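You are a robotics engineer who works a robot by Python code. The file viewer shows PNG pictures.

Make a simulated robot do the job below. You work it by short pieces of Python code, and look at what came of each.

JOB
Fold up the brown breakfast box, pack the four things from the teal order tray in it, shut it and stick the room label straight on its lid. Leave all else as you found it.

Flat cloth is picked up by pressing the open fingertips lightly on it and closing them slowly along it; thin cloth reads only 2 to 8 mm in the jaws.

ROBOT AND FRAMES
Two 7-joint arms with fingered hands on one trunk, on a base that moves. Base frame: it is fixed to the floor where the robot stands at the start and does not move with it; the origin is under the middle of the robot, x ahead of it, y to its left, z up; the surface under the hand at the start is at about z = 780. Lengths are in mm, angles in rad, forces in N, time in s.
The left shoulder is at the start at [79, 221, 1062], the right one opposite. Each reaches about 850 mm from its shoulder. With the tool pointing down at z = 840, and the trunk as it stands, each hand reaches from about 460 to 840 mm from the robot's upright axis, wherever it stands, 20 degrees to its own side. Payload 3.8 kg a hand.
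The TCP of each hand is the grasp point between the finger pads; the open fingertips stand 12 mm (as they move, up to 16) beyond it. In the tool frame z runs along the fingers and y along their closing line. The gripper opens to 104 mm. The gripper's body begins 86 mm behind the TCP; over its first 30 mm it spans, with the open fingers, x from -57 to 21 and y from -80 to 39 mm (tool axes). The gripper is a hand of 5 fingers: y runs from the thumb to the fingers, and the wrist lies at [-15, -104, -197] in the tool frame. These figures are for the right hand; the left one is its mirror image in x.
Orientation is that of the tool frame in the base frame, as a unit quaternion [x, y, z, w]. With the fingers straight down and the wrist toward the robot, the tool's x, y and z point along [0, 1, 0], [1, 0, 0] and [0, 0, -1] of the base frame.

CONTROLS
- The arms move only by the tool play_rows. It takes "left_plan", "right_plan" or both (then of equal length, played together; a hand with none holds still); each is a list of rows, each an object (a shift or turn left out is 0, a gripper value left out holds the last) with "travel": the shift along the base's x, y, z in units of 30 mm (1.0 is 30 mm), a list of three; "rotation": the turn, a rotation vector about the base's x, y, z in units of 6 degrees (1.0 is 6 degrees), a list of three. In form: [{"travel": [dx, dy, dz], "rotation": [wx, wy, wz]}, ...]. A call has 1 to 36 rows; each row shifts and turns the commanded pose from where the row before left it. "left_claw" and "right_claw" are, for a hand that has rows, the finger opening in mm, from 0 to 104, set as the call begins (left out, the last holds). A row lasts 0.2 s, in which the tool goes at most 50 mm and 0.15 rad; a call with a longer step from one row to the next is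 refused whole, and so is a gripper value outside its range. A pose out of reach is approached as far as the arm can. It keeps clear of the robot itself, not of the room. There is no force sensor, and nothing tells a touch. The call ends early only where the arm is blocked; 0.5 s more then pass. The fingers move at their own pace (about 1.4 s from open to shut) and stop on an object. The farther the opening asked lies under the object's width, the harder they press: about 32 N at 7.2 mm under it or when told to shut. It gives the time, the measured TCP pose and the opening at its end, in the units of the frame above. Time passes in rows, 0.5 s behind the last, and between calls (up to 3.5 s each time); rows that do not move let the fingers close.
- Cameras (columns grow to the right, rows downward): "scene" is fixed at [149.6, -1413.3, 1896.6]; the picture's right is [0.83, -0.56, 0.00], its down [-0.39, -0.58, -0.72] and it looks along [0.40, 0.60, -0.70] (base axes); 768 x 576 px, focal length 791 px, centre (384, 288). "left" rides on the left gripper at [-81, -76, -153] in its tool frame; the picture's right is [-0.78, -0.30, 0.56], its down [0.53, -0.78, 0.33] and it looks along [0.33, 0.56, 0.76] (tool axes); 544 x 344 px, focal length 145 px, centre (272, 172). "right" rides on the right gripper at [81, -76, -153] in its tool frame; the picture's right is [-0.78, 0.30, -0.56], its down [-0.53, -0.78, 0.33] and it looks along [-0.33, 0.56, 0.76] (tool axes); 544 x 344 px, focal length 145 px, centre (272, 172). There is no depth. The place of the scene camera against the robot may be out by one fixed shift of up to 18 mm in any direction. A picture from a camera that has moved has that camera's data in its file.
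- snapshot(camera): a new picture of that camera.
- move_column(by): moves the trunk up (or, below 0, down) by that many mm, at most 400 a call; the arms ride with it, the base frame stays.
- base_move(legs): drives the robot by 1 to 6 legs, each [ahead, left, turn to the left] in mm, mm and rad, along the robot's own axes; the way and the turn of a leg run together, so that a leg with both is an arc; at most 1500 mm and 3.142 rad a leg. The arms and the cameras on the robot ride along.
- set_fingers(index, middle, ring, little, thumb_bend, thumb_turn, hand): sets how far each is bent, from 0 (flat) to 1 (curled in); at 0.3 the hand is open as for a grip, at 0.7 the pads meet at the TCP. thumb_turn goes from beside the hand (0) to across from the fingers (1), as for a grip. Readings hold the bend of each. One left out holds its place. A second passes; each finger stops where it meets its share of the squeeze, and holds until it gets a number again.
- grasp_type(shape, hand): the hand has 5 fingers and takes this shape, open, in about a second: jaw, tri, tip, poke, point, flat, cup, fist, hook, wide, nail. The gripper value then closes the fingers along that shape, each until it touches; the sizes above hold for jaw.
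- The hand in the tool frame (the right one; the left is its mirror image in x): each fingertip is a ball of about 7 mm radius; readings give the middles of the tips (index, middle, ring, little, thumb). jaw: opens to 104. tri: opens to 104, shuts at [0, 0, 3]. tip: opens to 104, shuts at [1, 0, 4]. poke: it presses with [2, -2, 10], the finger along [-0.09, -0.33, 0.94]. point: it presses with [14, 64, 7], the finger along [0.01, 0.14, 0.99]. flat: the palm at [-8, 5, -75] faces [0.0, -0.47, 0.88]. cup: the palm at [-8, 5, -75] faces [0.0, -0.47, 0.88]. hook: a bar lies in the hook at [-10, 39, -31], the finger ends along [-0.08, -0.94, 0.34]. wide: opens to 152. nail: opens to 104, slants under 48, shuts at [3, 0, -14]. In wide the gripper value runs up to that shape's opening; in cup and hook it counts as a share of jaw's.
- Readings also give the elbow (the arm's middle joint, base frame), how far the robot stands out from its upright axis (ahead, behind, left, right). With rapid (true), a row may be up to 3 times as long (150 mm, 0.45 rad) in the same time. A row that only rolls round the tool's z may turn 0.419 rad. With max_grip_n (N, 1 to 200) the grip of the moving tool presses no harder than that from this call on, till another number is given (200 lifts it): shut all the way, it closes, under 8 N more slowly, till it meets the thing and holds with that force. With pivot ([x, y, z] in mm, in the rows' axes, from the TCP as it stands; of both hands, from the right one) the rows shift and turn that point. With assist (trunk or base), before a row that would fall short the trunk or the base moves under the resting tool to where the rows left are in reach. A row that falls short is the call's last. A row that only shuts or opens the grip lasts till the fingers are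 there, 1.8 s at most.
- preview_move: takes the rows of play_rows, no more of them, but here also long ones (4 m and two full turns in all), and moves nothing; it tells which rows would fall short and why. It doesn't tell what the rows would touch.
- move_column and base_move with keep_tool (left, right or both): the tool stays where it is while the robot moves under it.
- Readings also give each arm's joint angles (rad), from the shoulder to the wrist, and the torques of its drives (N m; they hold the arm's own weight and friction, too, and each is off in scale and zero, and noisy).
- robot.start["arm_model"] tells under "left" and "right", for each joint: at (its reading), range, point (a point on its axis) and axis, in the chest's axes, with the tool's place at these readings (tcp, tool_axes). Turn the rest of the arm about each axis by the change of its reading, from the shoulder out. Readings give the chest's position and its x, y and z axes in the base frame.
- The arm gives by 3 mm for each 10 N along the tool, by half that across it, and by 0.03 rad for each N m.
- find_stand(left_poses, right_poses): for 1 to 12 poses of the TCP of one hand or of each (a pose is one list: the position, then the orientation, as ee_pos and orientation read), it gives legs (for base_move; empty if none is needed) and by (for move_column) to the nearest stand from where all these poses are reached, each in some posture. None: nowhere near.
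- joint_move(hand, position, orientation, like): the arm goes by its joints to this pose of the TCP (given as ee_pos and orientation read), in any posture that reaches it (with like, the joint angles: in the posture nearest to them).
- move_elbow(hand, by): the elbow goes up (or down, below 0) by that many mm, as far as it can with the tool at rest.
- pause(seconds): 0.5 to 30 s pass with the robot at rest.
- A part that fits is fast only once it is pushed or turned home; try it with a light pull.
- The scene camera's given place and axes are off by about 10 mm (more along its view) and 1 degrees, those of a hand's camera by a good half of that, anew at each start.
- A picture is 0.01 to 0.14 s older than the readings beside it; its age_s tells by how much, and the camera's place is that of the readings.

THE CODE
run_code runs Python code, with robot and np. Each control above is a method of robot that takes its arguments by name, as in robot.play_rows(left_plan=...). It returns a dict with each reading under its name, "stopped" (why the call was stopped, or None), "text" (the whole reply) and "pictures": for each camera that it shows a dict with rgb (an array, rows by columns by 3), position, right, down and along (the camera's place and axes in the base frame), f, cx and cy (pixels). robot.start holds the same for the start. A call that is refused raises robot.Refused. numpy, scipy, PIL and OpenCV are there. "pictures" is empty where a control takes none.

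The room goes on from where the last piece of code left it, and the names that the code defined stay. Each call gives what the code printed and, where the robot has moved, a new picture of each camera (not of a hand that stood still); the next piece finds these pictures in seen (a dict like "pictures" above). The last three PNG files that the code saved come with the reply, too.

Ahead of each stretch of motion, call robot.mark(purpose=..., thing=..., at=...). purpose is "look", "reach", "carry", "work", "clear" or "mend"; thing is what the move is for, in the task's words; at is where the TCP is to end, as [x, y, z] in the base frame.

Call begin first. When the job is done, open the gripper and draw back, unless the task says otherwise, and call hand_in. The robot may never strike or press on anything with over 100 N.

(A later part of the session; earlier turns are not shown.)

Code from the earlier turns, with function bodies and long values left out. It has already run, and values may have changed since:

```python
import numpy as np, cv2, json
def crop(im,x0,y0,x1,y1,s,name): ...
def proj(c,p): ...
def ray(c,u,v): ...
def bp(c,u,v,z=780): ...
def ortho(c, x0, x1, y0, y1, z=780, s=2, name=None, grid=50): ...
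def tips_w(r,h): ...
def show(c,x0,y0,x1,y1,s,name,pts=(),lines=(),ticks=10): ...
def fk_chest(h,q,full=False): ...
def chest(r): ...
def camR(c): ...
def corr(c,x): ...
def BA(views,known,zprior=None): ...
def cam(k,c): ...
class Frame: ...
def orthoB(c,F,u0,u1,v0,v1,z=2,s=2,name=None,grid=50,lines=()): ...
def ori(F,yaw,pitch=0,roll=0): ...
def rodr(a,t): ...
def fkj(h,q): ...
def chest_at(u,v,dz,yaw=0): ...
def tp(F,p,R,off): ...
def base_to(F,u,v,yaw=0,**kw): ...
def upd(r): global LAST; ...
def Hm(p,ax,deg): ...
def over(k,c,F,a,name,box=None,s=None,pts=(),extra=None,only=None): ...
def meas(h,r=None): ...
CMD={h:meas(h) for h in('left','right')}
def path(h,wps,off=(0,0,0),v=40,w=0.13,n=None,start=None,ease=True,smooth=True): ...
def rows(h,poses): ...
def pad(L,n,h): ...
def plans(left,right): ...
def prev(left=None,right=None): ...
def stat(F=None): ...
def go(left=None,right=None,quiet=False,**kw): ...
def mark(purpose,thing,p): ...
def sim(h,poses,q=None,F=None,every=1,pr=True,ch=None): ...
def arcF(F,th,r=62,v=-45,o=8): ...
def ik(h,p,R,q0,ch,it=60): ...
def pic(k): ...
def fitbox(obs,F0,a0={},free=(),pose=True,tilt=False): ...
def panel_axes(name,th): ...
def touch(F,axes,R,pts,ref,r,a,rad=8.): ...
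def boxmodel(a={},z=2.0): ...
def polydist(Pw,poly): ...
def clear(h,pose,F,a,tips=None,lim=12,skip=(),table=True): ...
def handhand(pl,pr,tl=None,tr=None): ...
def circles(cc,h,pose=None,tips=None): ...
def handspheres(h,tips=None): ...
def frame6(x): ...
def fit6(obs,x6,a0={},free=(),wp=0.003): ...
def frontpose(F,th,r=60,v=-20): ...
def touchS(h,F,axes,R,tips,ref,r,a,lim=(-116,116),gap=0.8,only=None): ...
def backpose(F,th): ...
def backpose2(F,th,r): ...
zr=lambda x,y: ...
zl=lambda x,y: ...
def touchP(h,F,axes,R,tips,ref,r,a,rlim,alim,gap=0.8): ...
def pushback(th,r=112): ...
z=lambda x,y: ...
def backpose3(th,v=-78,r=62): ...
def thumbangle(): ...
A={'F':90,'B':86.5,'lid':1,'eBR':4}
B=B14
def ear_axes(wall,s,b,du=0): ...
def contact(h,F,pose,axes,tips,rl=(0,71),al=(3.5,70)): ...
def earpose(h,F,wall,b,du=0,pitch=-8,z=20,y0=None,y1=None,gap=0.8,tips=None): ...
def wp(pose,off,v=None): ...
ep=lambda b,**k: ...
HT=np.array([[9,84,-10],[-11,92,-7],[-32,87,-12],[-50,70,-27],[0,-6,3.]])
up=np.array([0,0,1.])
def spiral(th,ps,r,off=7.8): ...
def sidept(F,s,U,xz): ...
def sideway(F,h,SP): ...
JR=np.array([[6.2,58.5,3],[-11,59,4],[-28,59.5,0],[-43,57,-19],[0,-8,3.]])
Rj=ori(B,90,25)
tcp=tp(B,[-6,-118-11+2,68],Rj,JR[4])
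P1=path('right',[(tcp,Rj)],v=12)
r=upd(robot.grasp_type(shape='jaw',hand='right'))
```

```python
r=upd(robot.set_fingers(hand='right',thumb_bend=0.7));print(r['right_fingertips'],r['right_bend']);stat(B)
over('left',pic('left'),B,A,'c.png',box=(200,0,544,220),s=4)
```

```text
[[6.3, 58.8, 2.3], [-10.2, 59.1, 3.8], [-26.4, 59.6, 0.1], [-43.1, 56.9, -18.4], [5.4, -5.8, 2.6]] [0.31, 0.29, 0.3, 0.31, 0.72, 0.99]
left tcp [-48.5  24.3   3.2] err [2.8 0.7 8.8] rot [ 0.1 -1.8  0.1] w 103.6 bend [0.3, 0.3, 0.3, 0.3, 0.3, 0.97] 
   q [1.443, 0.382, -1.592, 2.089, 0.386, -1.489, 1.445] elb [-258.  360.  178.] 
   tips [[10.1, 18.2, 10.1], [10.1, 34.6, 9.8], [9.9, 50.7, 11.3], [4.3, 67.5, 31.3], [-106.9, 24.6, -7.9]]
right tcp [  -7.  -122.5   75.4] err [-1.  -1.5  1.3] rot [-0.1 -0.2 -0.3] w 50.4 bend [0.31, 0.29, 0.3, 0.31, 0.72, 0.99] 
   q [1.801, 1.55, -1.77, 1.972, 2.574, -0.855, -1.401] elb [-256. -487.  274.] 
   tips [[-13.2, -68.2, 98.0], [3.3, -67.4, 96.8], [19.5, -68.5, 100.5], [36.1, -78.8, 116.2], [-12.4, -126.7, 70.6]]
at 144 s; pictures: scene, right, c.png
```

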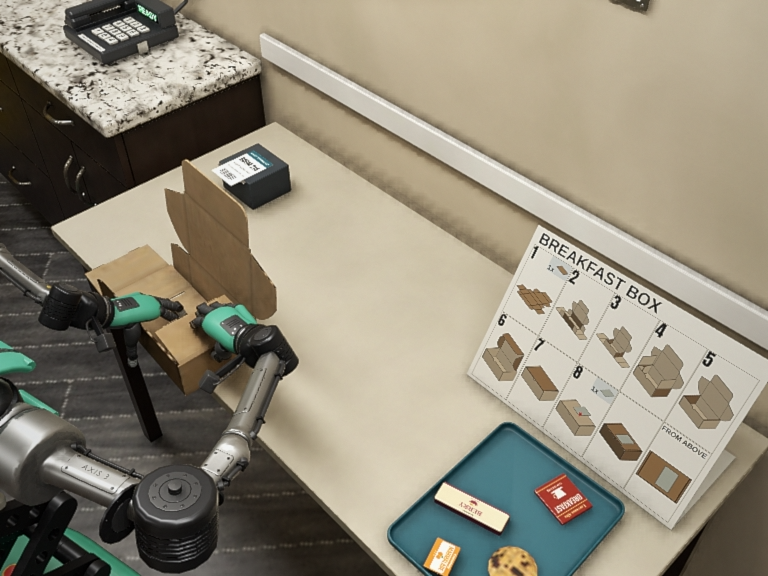

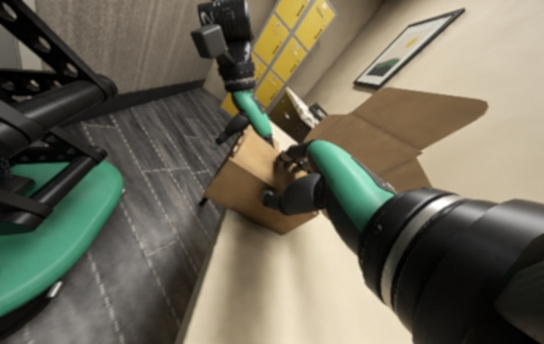

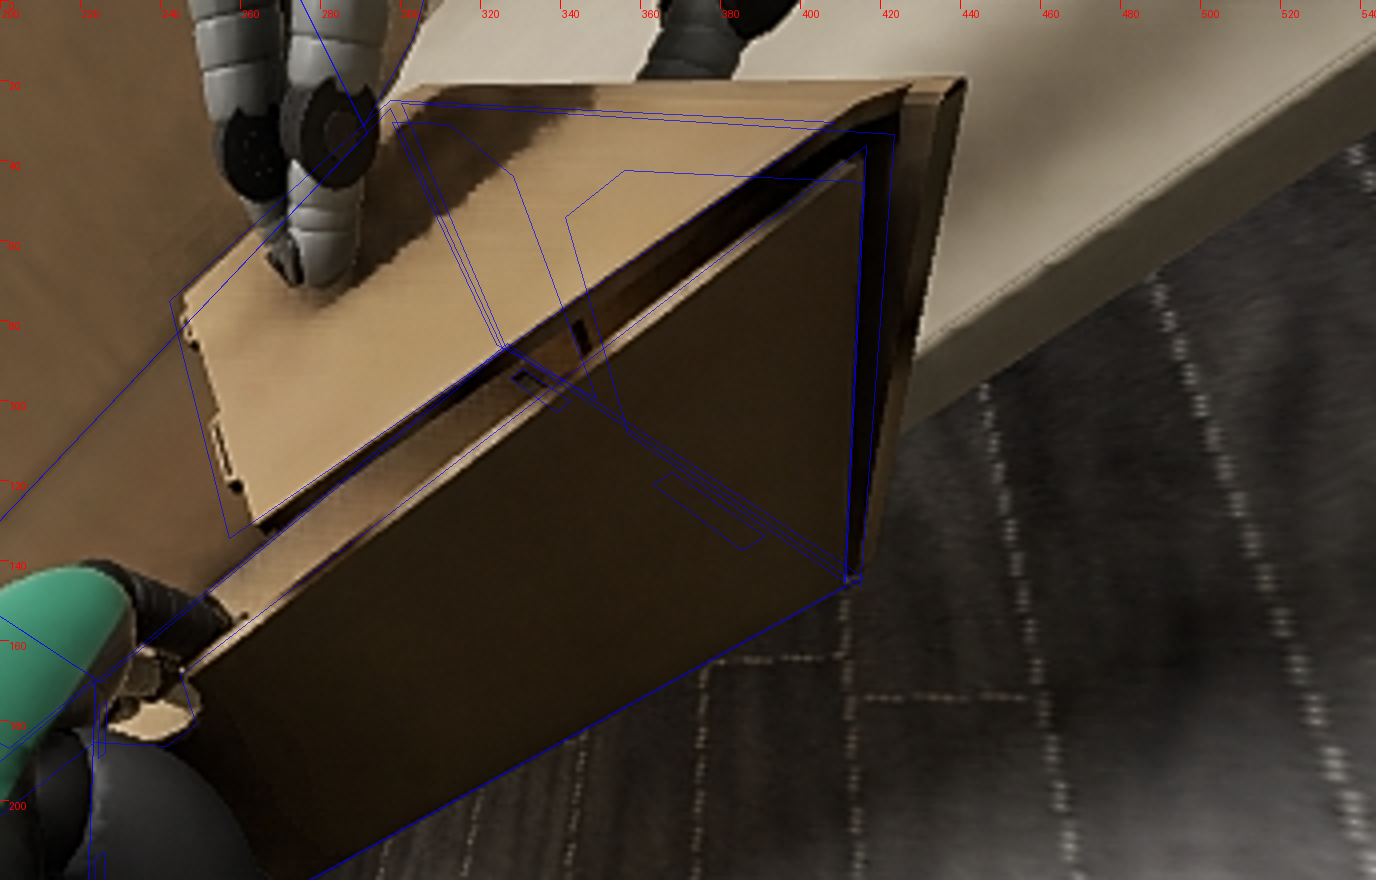

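```python
th=np.array([5.4,-6.5,2.6]);c0=B.l(CMD['right'][0]+CMD['right'][1]@th);print(c0.round(1))
P1=path('right',[(B.w([c0[0],c0[1]+1.5,55]),ori(B,90,19)),(B.w([c0[0],c0[1]+2.2,29]),ori(B,90,5))],off=th,v=8,w=0.07);print(len(P1))
pv=robot.preview_move(**plans(None,P1));assert 'every row is in reach' in pv['text'],pv['text']
print(clear('right',P1[-1],B,dict(A,IR=142),lim=15),handhand(CMD['left'],P1[-1]))
mark('work','right inner panel of the box',P1[-1][0])
r=go(right=P1,quiet=True);stat(B)
A.update(IR=142)
over('scene',pic('scene'),B,A,'a.png',box=(100,230,330,440),s=5)
over('right',pic('right'),B,A,'b.png',box=(130,30,450,290),s=4.2)
over('left',pic('left'),B,A,'c.png',box=(200,0,544,220),s=4)
```

```text
[ -11.4 -125.8   69. ]
7
thT/OR:-4 thT/eFR:-1 th/OR:0 midT/IR:3 th/eFR:3 idxT/IR:3 ringT/IR:5 idx/IR:9 idx/mid:57
left tcp [-48.4  24.4   3.3] err [2.9 0.7 8.9] rot [ 0.1 -1.8  0.1] w 103.7 bend [0.3, 0.3, 0.3, 0.3, 0.3, 0.97] 
   q [1.443, 0.382, -1.592, 2.087, 0.386, -1.489, 1.445] elb [-258.  360.  178.] 
   tips [[10.2, 18.2, 10.2], [10.2, 34.6, 9.9], [10.0, 50.7, 11.4], [4.4, 67.6, 31.4], [-106.8, 24.7, -7.8]]
right tcp [  -5.7 -119.5   34.6] err [ 0.3 -2.1  2.4] rot [-0.1 -0.2 -0.1] w 49.3 bend [0.3, 0.3, 0.3, 0.31, 0.65, 1.0] 
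   q [1.831, 1.419, -1.766, 2.009, 2.079, -0.89, -0.951] elb [-221. -467.  279.] 
   tips [[-11.4, -59.3, 38.3], [5.6, -59.2, 37.3], [20.9, -60.2, 39.7], [37.5, -64.5, 58.0], [-8.4, -122.7, 35.1]]
at 146 s; pictures: scene, right, a.png, b.png, c.png
```

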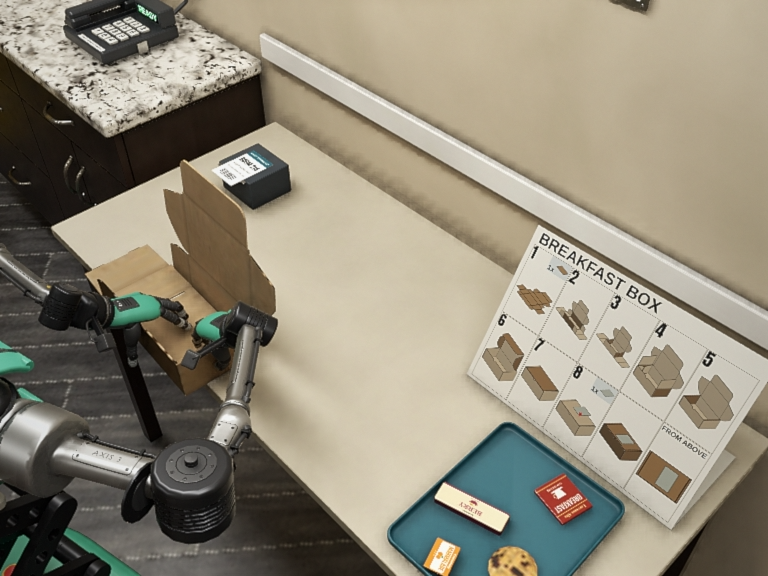

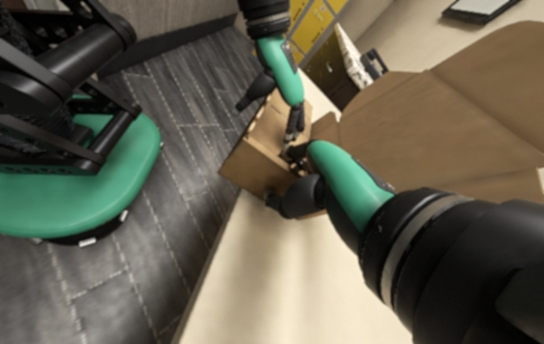

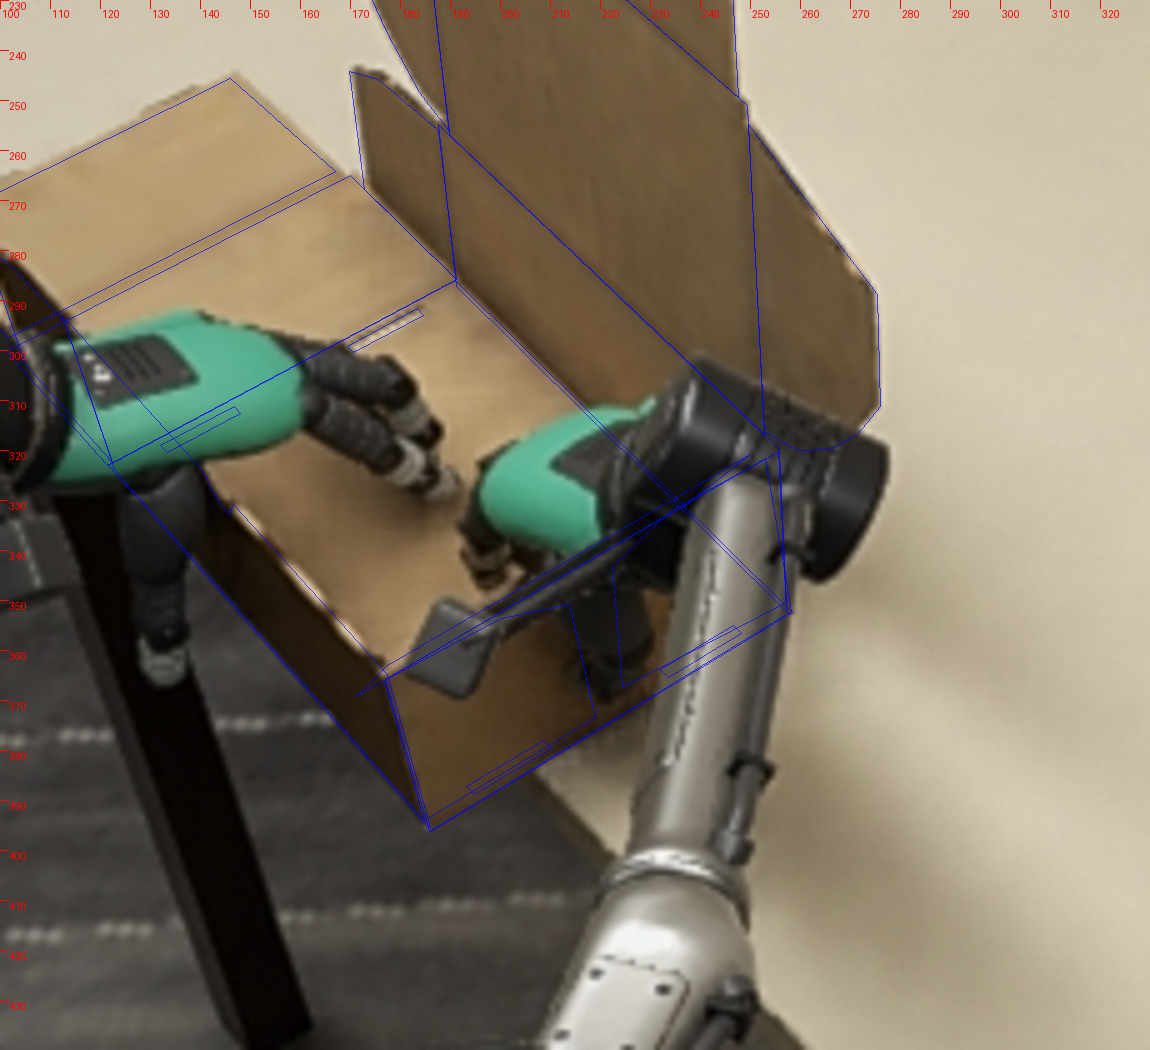

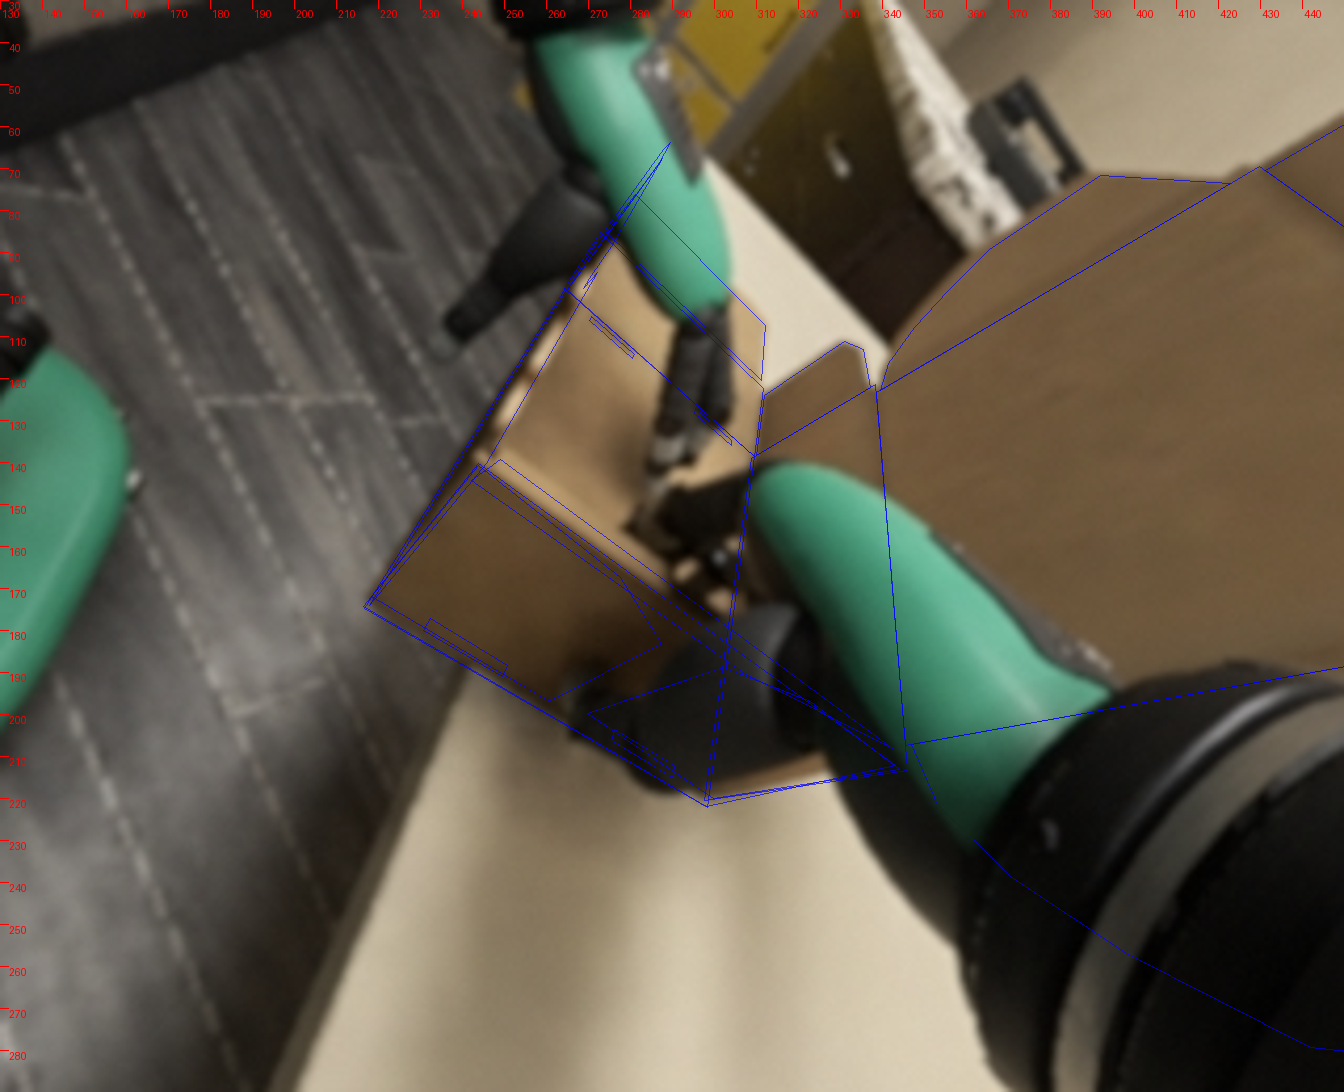

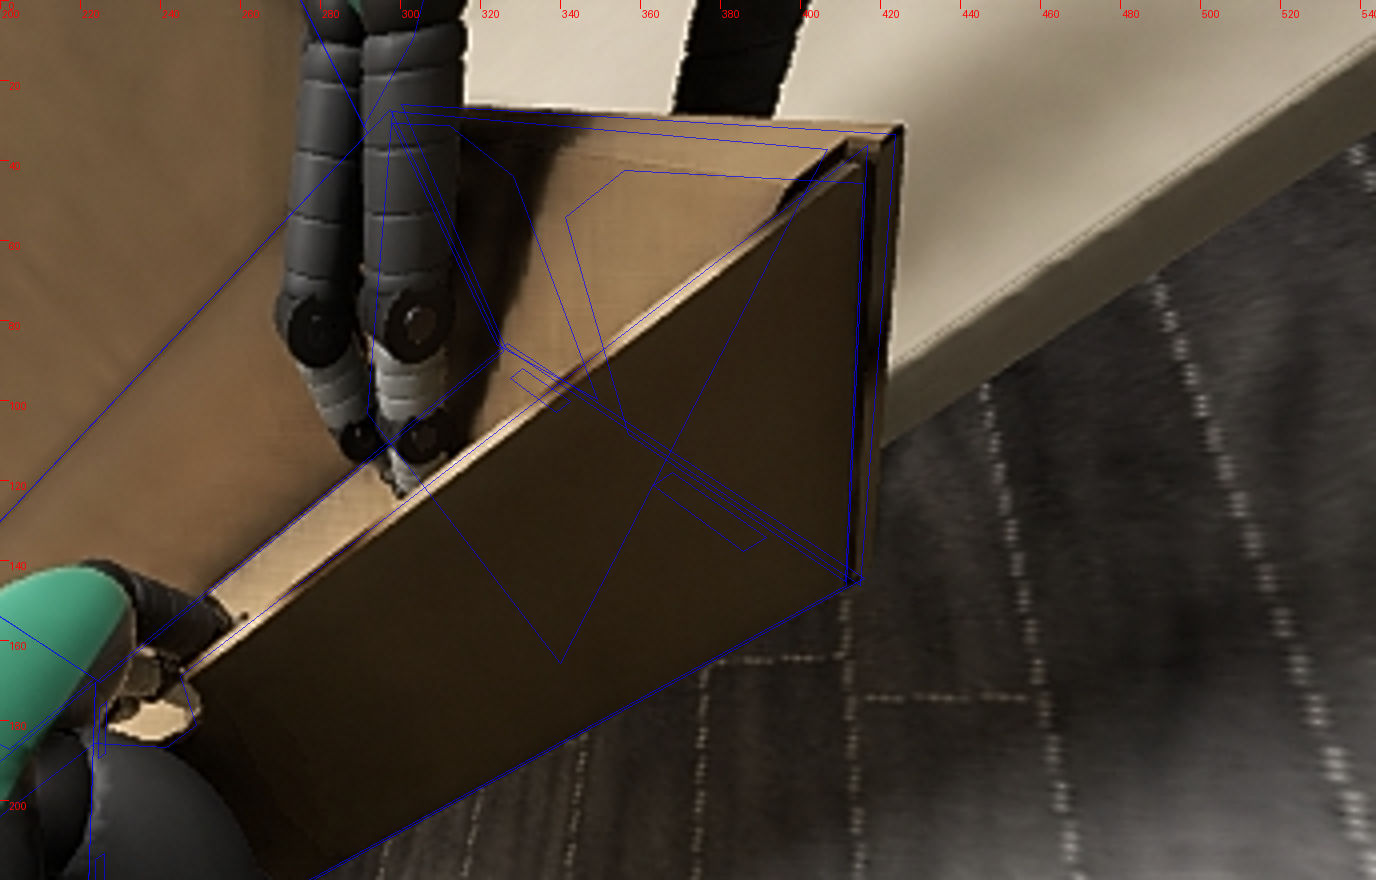

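```python
r=upd(robot.set_fingers(hand='right',index=0.7,middle=0.7,ring=0.7,little=0.7));print(r['right_fingertips'],r['right_bend'],r['right_gripper_width']);stat(B)
A.update(IR=180)
over('right',pic('right'),B,A,'b.png',box=(130,30,450,290),s=4.2)
over('left',pic('left'),B,A,'c.png',box=(200,0,544,220),s=4)
show(pic('left'),260,0,440,160,7,'a.png')
```

```text
[[10.0, 24.0, 7.7], [-10.6, 41.8, 4.1], [-31.8, 20.6, 0.6], [-45.8, 16.9, -9.3], [3.4, -8.1, 1.5]] [0.54, 0.43, 0.58, 0.6, 0.62, 1.0] 18.8
left tcp [-50.6  21.9   1.2] err [ 0.6 -1.8  6.8] rot [ 0.1 -1.8 -0.2] w 103.6 bend [0.3, 0.3, 0.3, 0.3, 0.3, 0.97] 
   q [1.443, 0.382, -1.592, 2.089, 0.386, -1.485, 1.443] elb [-258.  360.  178.] 
   tips [[7.9, 15.4, 8.1], [8.0, 31.1, 7.6], [7.9, 47.9, 9.3], [2.3, 64.8, 29.3], [-109.0, 22.4, -9.8]]
right tcp [  -7.2 -118.2   32.5] err [-1.2 -0.8  0.3] rot [-0.3 -0.1  0.7] w 18.8 bend [0.54, 0.43, 0.58, 0.6, 0.62, 1.0] 
   q [1.831, 1.41, -1.766, 2.007, 2.08, -0.899, -0.956] elb [-222. -470.  277.] 
   tips [[-17.5, -93.7, 26.8], [2.9, -76.1, 31.9], [24.4, -97.2, 33.6], [38.4, -101.6, 43.2], [-10.5, -126.2, 30.3]]
at 147 s; pictures: scene, right, b.png, c.png, a.png
```

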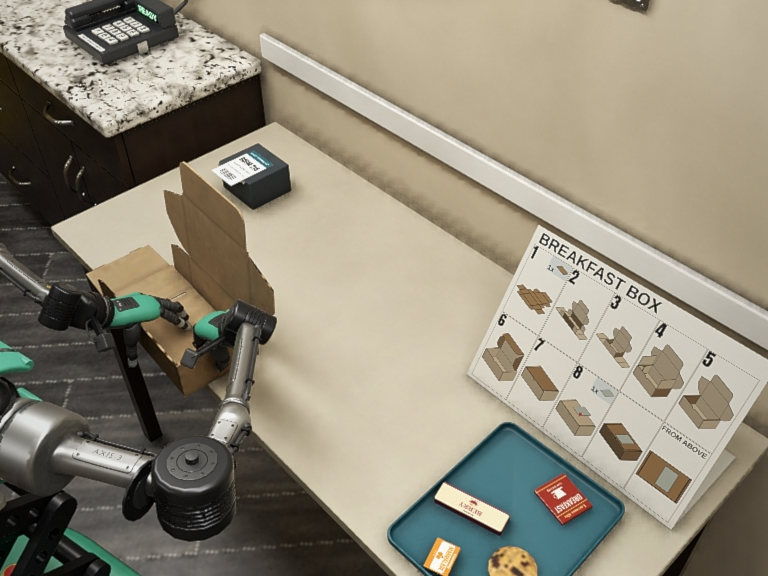

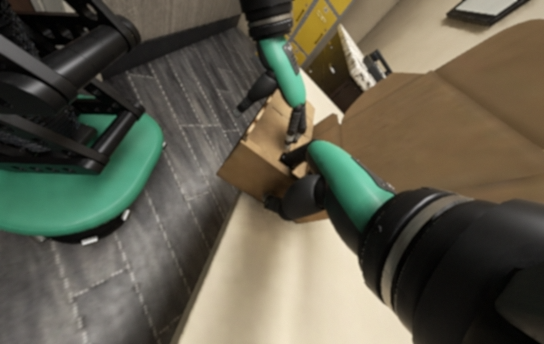

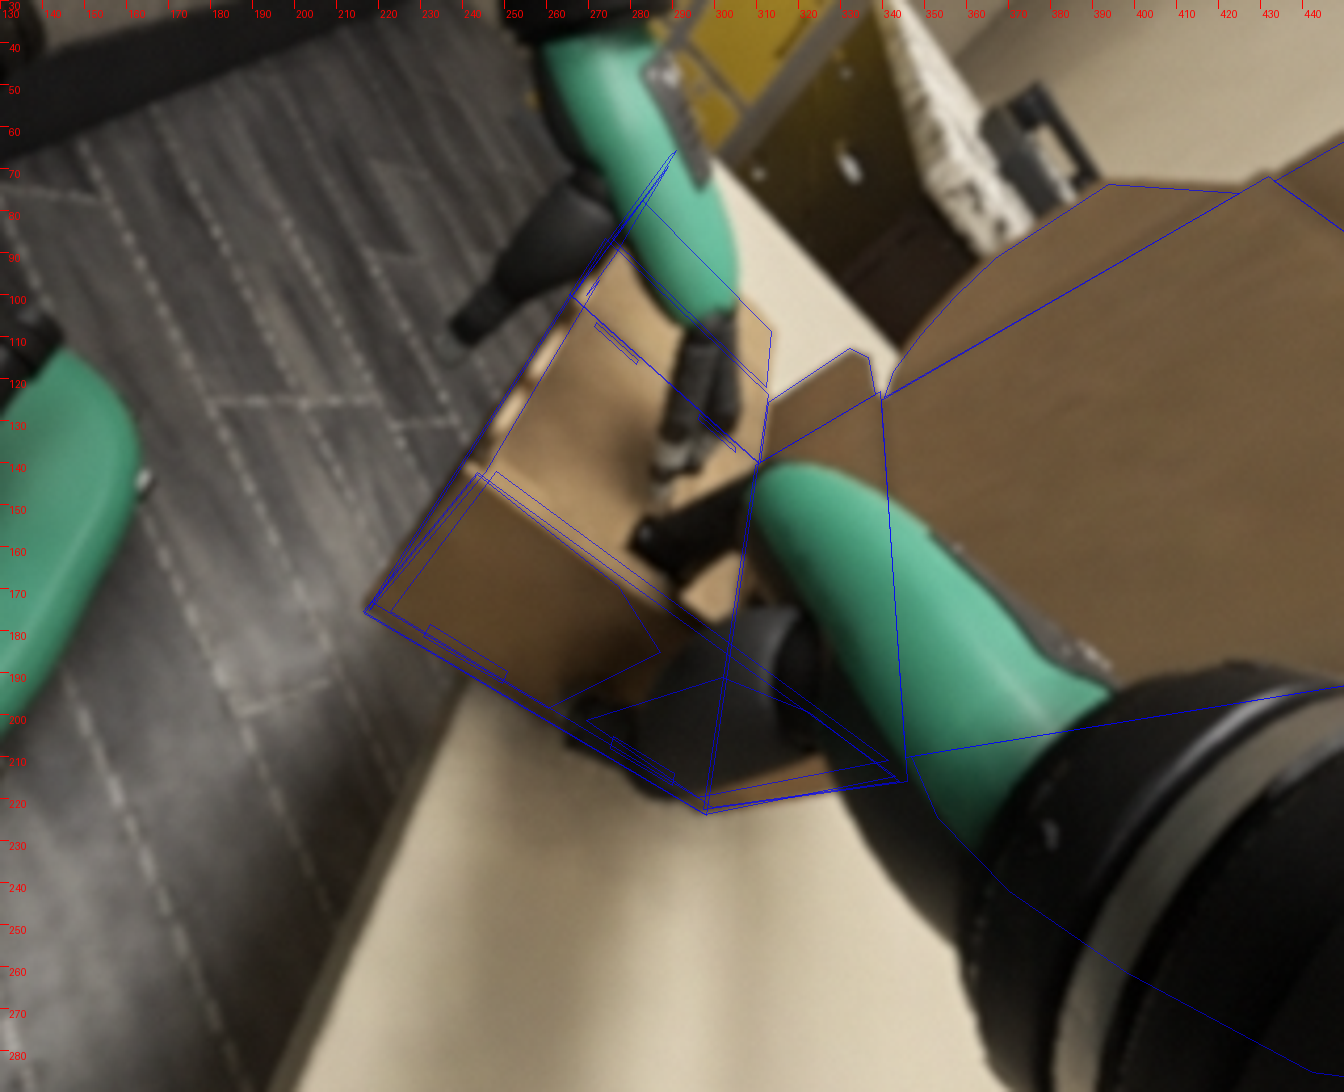

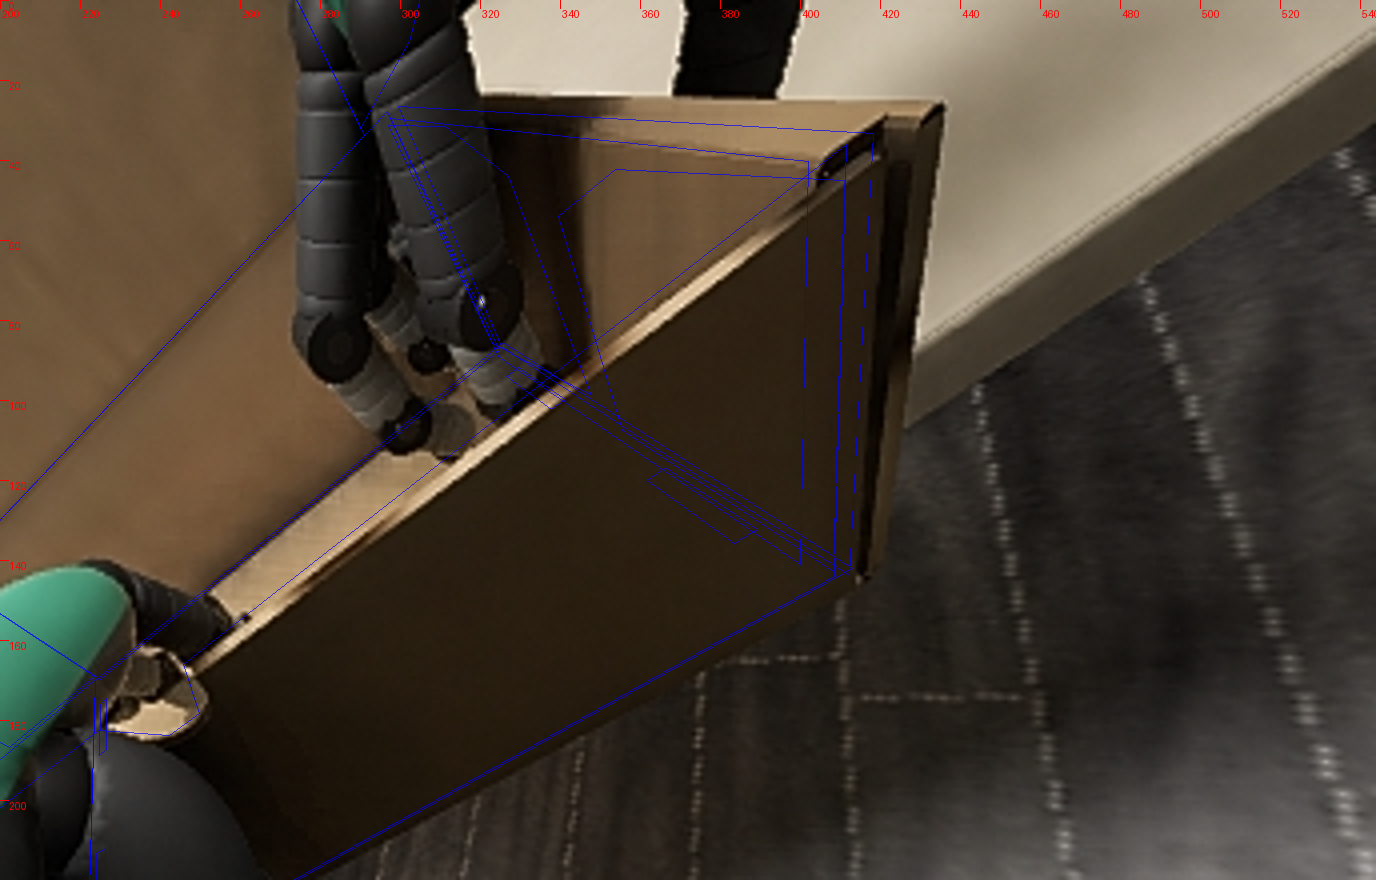

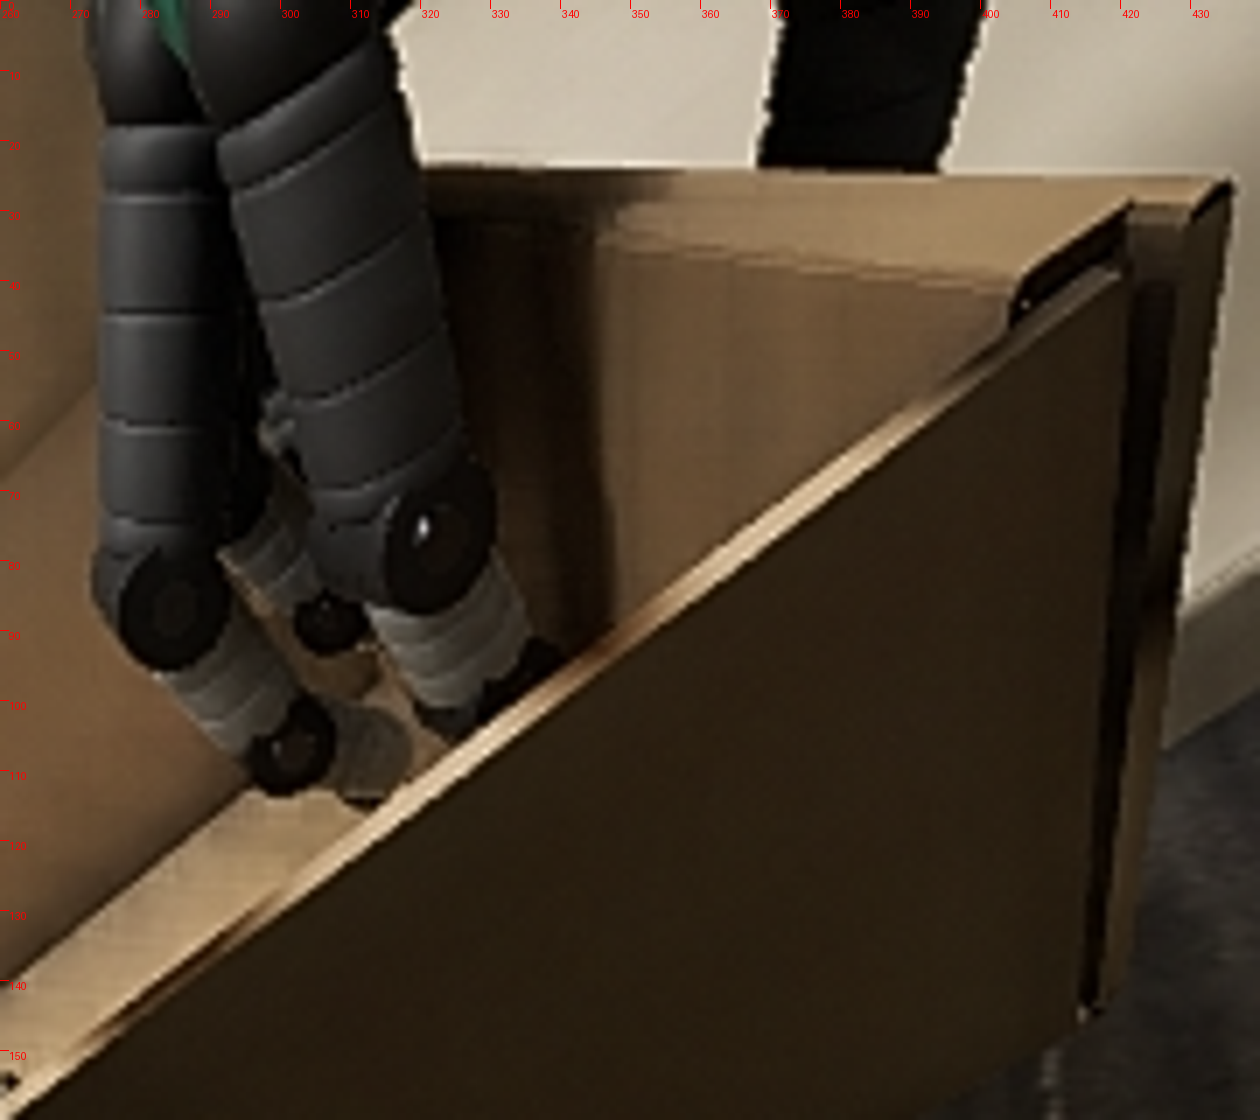

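```python
p,R=CMD['right'];dv=B.R[:,1]
P1=[(p+dv*2-up*2,R),(p+dv*3.2-up*4,R),(p+dv*3.2-up*4,R),(p+dv*3.2-up*4,R)]
mark('work','right inner panel tabs',P1[-1][0])
r=go(right=P1,quiet=True,right_claw=0,max_grip_n=200);print(r['right_fingertips'],r['right_bend'],r['right_gripper_width']);stat(B)
over('right',pic('right'),B,A,'b.png',box=(130,30,450,290),s=4.2)
over('left',pic('left'),B,A,'c.png',box=(200,0,544,220),s=4)
show(pic('left'),260,0,440,160,7,'a.png')
```

```text
[[6.1, 18.2, 4.1], [-11.1, 24.7, 3.7], [-27.1, 17.3, 0.7], [-44.4, 12.7, -10.9], [0.4, -18.4, 2.8]] [0.62, 0.57, 0.63, 0.66, 0.61, 1.0] 24.9
left tcp [-51.2  20.4   2.5] err [ 0.1 -3.2  8.1] rot [ 0.1 -1.7 -1. ] w 103.8 bend [0.3, 0.3, 0.3, 0.3, 0.3, 0.97] 
   q [1.443, 0.382, -1.592, 2.091, 0.389, -1.477, 1.438] elb [-258.  360.  178.] 
   tips [[7.3, 13.2, 9.3], [7.6, 28.9, 8.8], [7.7, 45.7, 10.5], [2.4, 62.7, 30.5], [-109.6, 21.8, -8.5]]
right tcp [  -6.4 -113.4   30.7] err [-0.4  0.7  2.5] rot [-0.1 -0.7  0.3] w 24.9 bend [0.62, 0.57, 0.63, 0.66, 0.61, 1.0] 
   q [1.822, 1.403, -1.768, 2.009, 2.07, -0.876, -0.948] elb [-221. -466.  275.] 
   tips [[-12.6, -95.0, 28.1], [4.6, -88.5, 29.2], [20.6, -96.0, 31.8], [37.8, -101.5, 43.2], [-6.7, -131.5, 26.3]]
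at 149 s; pictures: scene, right, b.png, c.png, a.png
```

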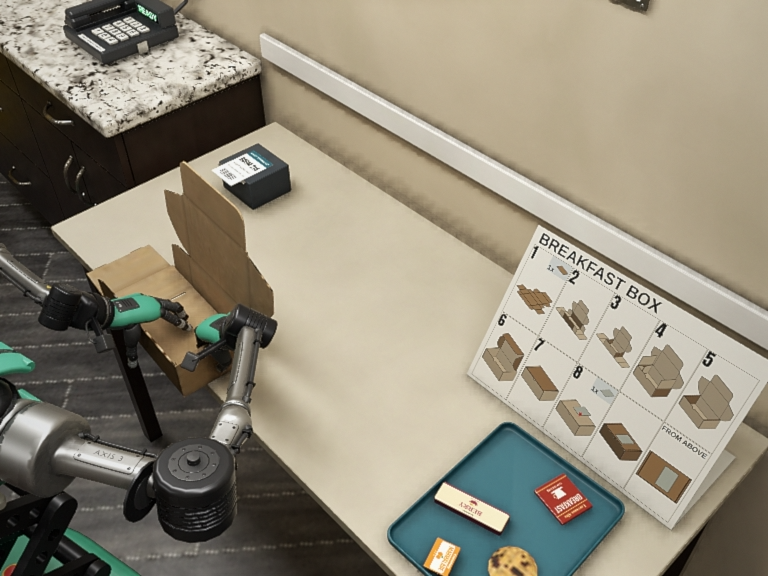

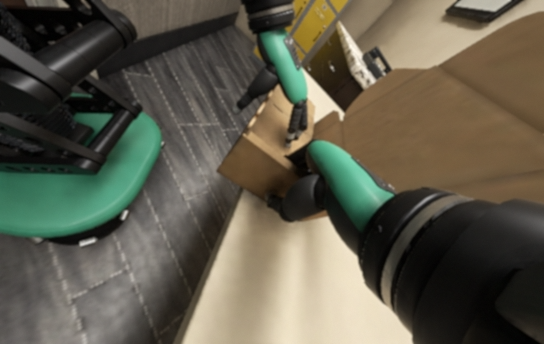

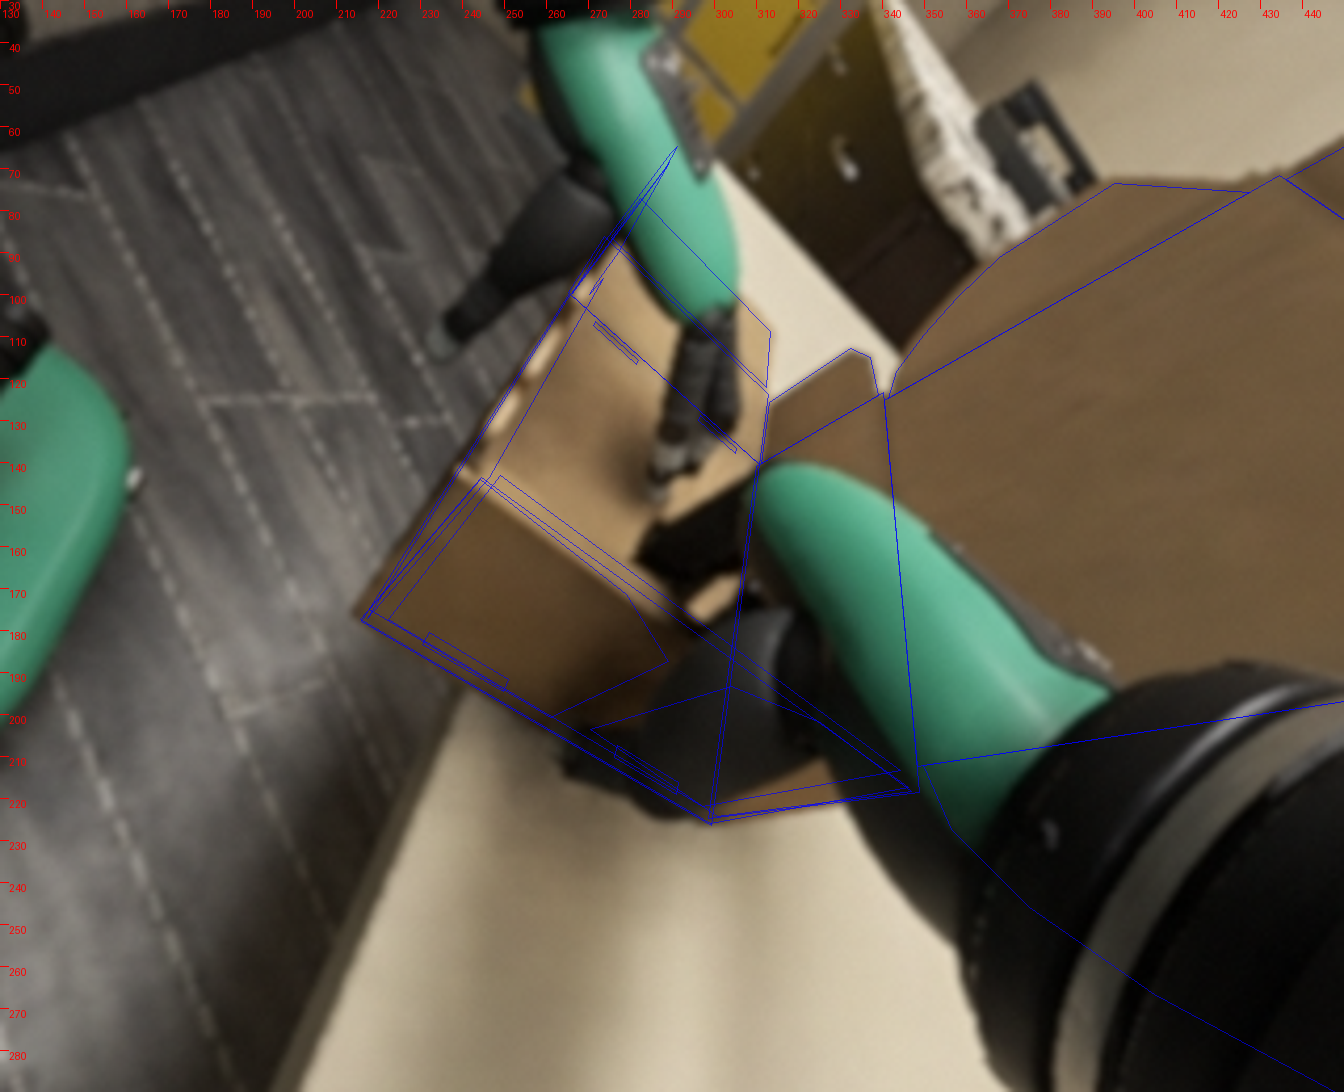

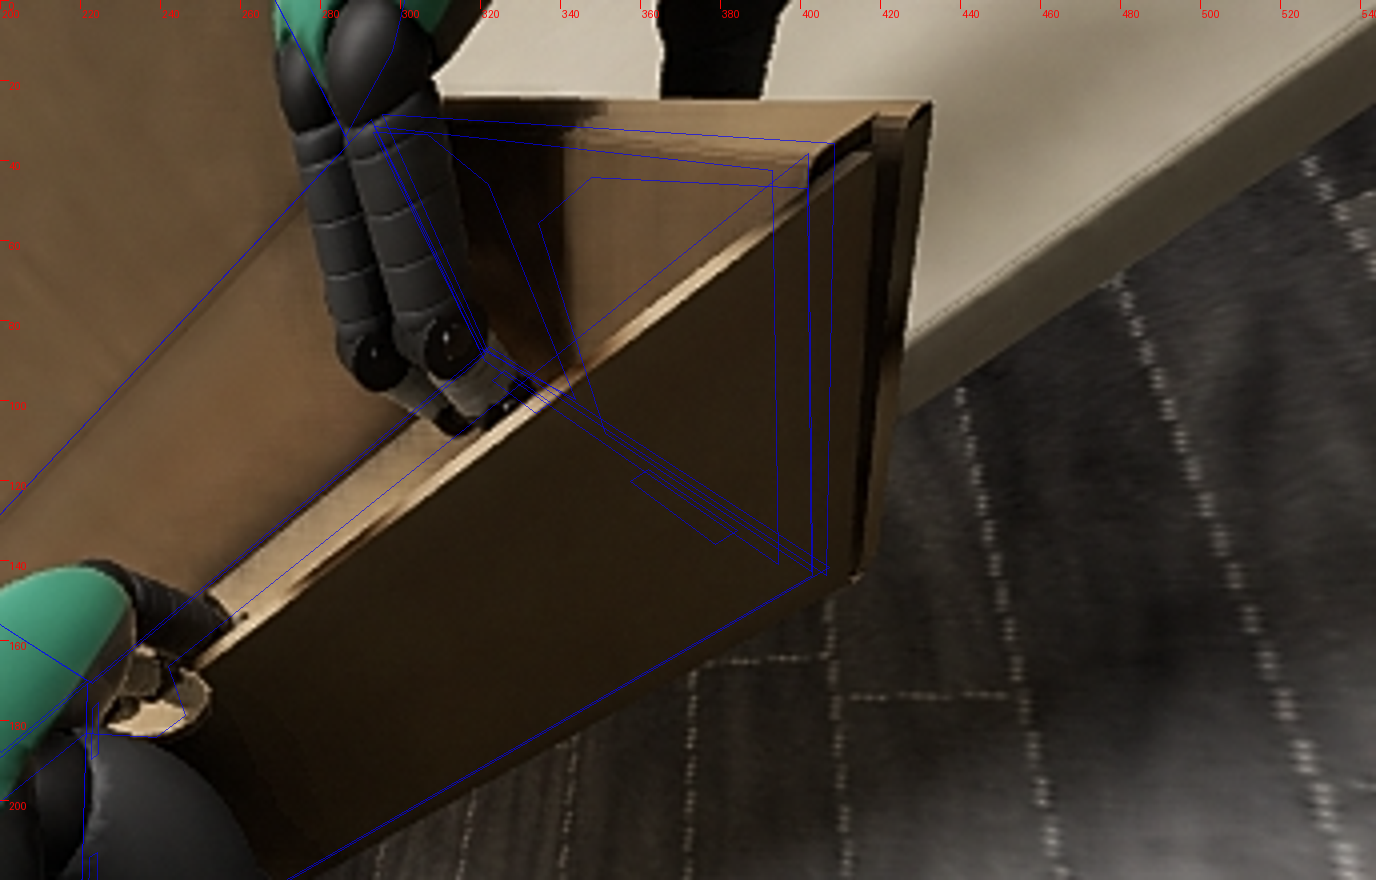

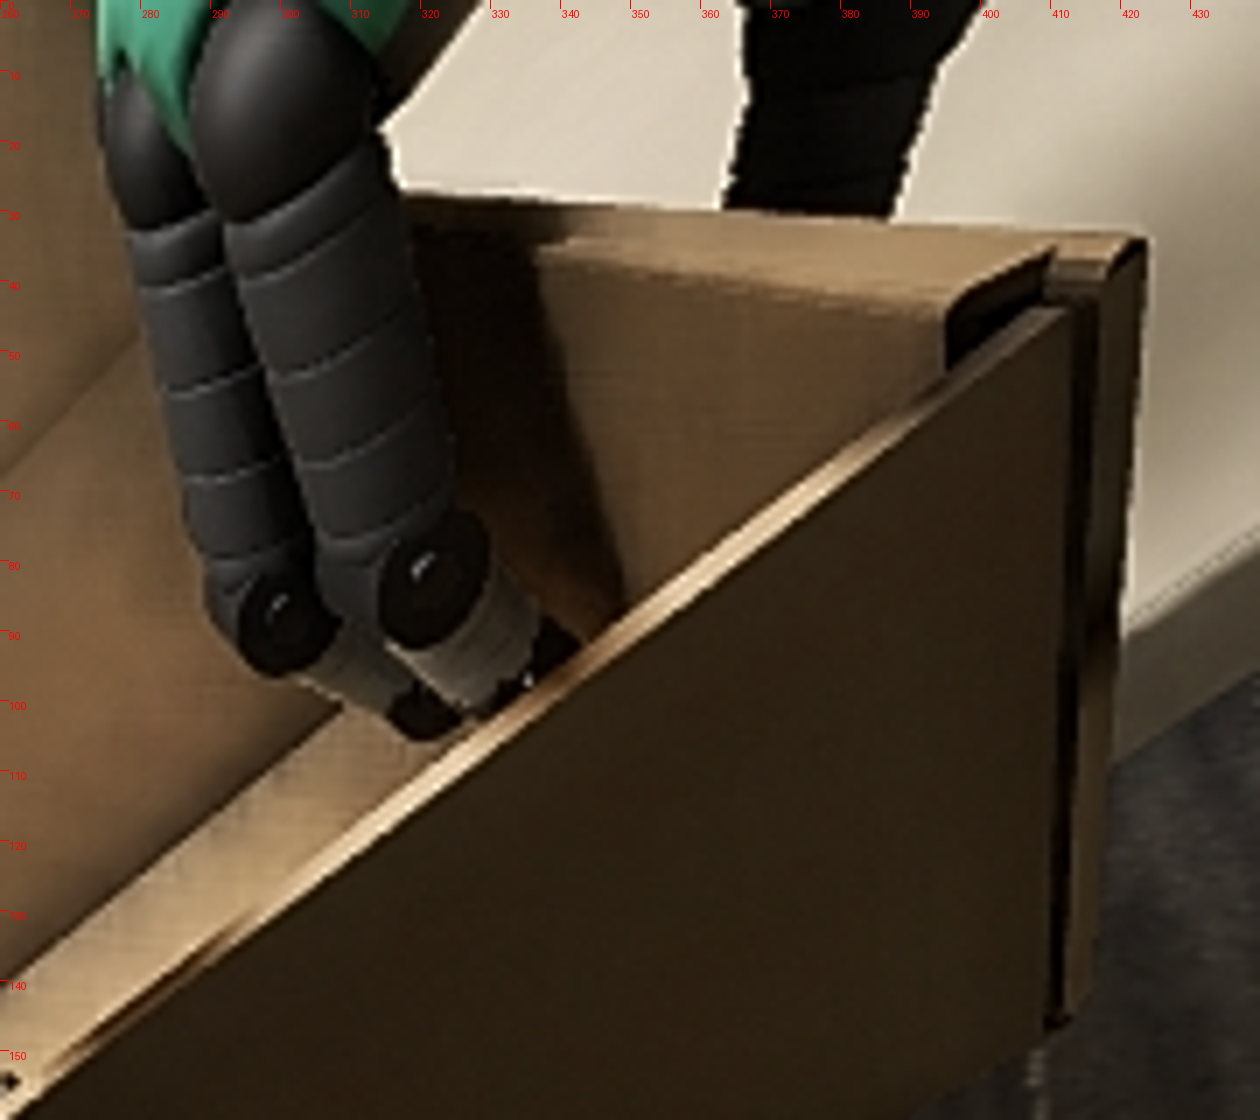

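```python
r=upd(robot.pause(seconds=0.5));print(r['right_fingertips'],r['right_bend'],r['right_gripper_width']);stat(B)
cl,cr,cs=pic('left'),pic('right'),pic('scene')
over('right',cr,B,A,'b.png',box=(130,30,450,290),s=4.2)
over('left',cl,B,A,'c.png',box=(200,0,544,220),s=4)
over('scene',cs,B,A,'a.png',box=(50,138,393,428),s=3.8)
```

```text
[[8.7, 10.5, 3.0], [-10.9, 10.6, 2.9], [-26.9, 11.6, -0.7], [-41.7, 12.0, -11.3], [1.1, -6.9, -0.2]] [0.68, 0.68, 0.68, 0.68, 0.66, 1.0] 12.4
left tcp [-50.1  22.4   2. ] err [ 1.1 -1.3  7.6] rot [ 0.1 -1.8 -0.6] w 103.8 bend [0.3, 0.3, 0.3, 0.3, 0.3, 0.97] 
   q [1.443, 0.382, -1.592, 2.091, 0.386, -1.484, 1.442] elb [-258.  360.  178.] 
   tips [[8.3, 15.6, 8.9], [8.0, 33.2, 7.7], [8.5, 48.1, 10.1], [3.1, 65.0, 30.1], [-108.5, 23.4, -9.0]]
right tcp [  -6.1 -117.5   29.6] err [-0.1 -3.3  1.4] rot [-0.1 -0.2 -0.1] w 12.4 bend [0.68, 0.68, 0.68, 0.68, 0.66, 1.0] 
   q [1.82, 1.407, -1.772, 2.007, 2.068, -0.876, -0.946] elb [-221. -466.  275.] 
   tips [[-14.8, -106.8, 27.5], [4.8, -106.7, 27.7], [20.8, -106.1, 31.4], [35.6, -106.6, 42.0], [-7.2, -124.4, 29.2]]
at 150 s; pictures: scene, right, b.png, c.png, a.png
```

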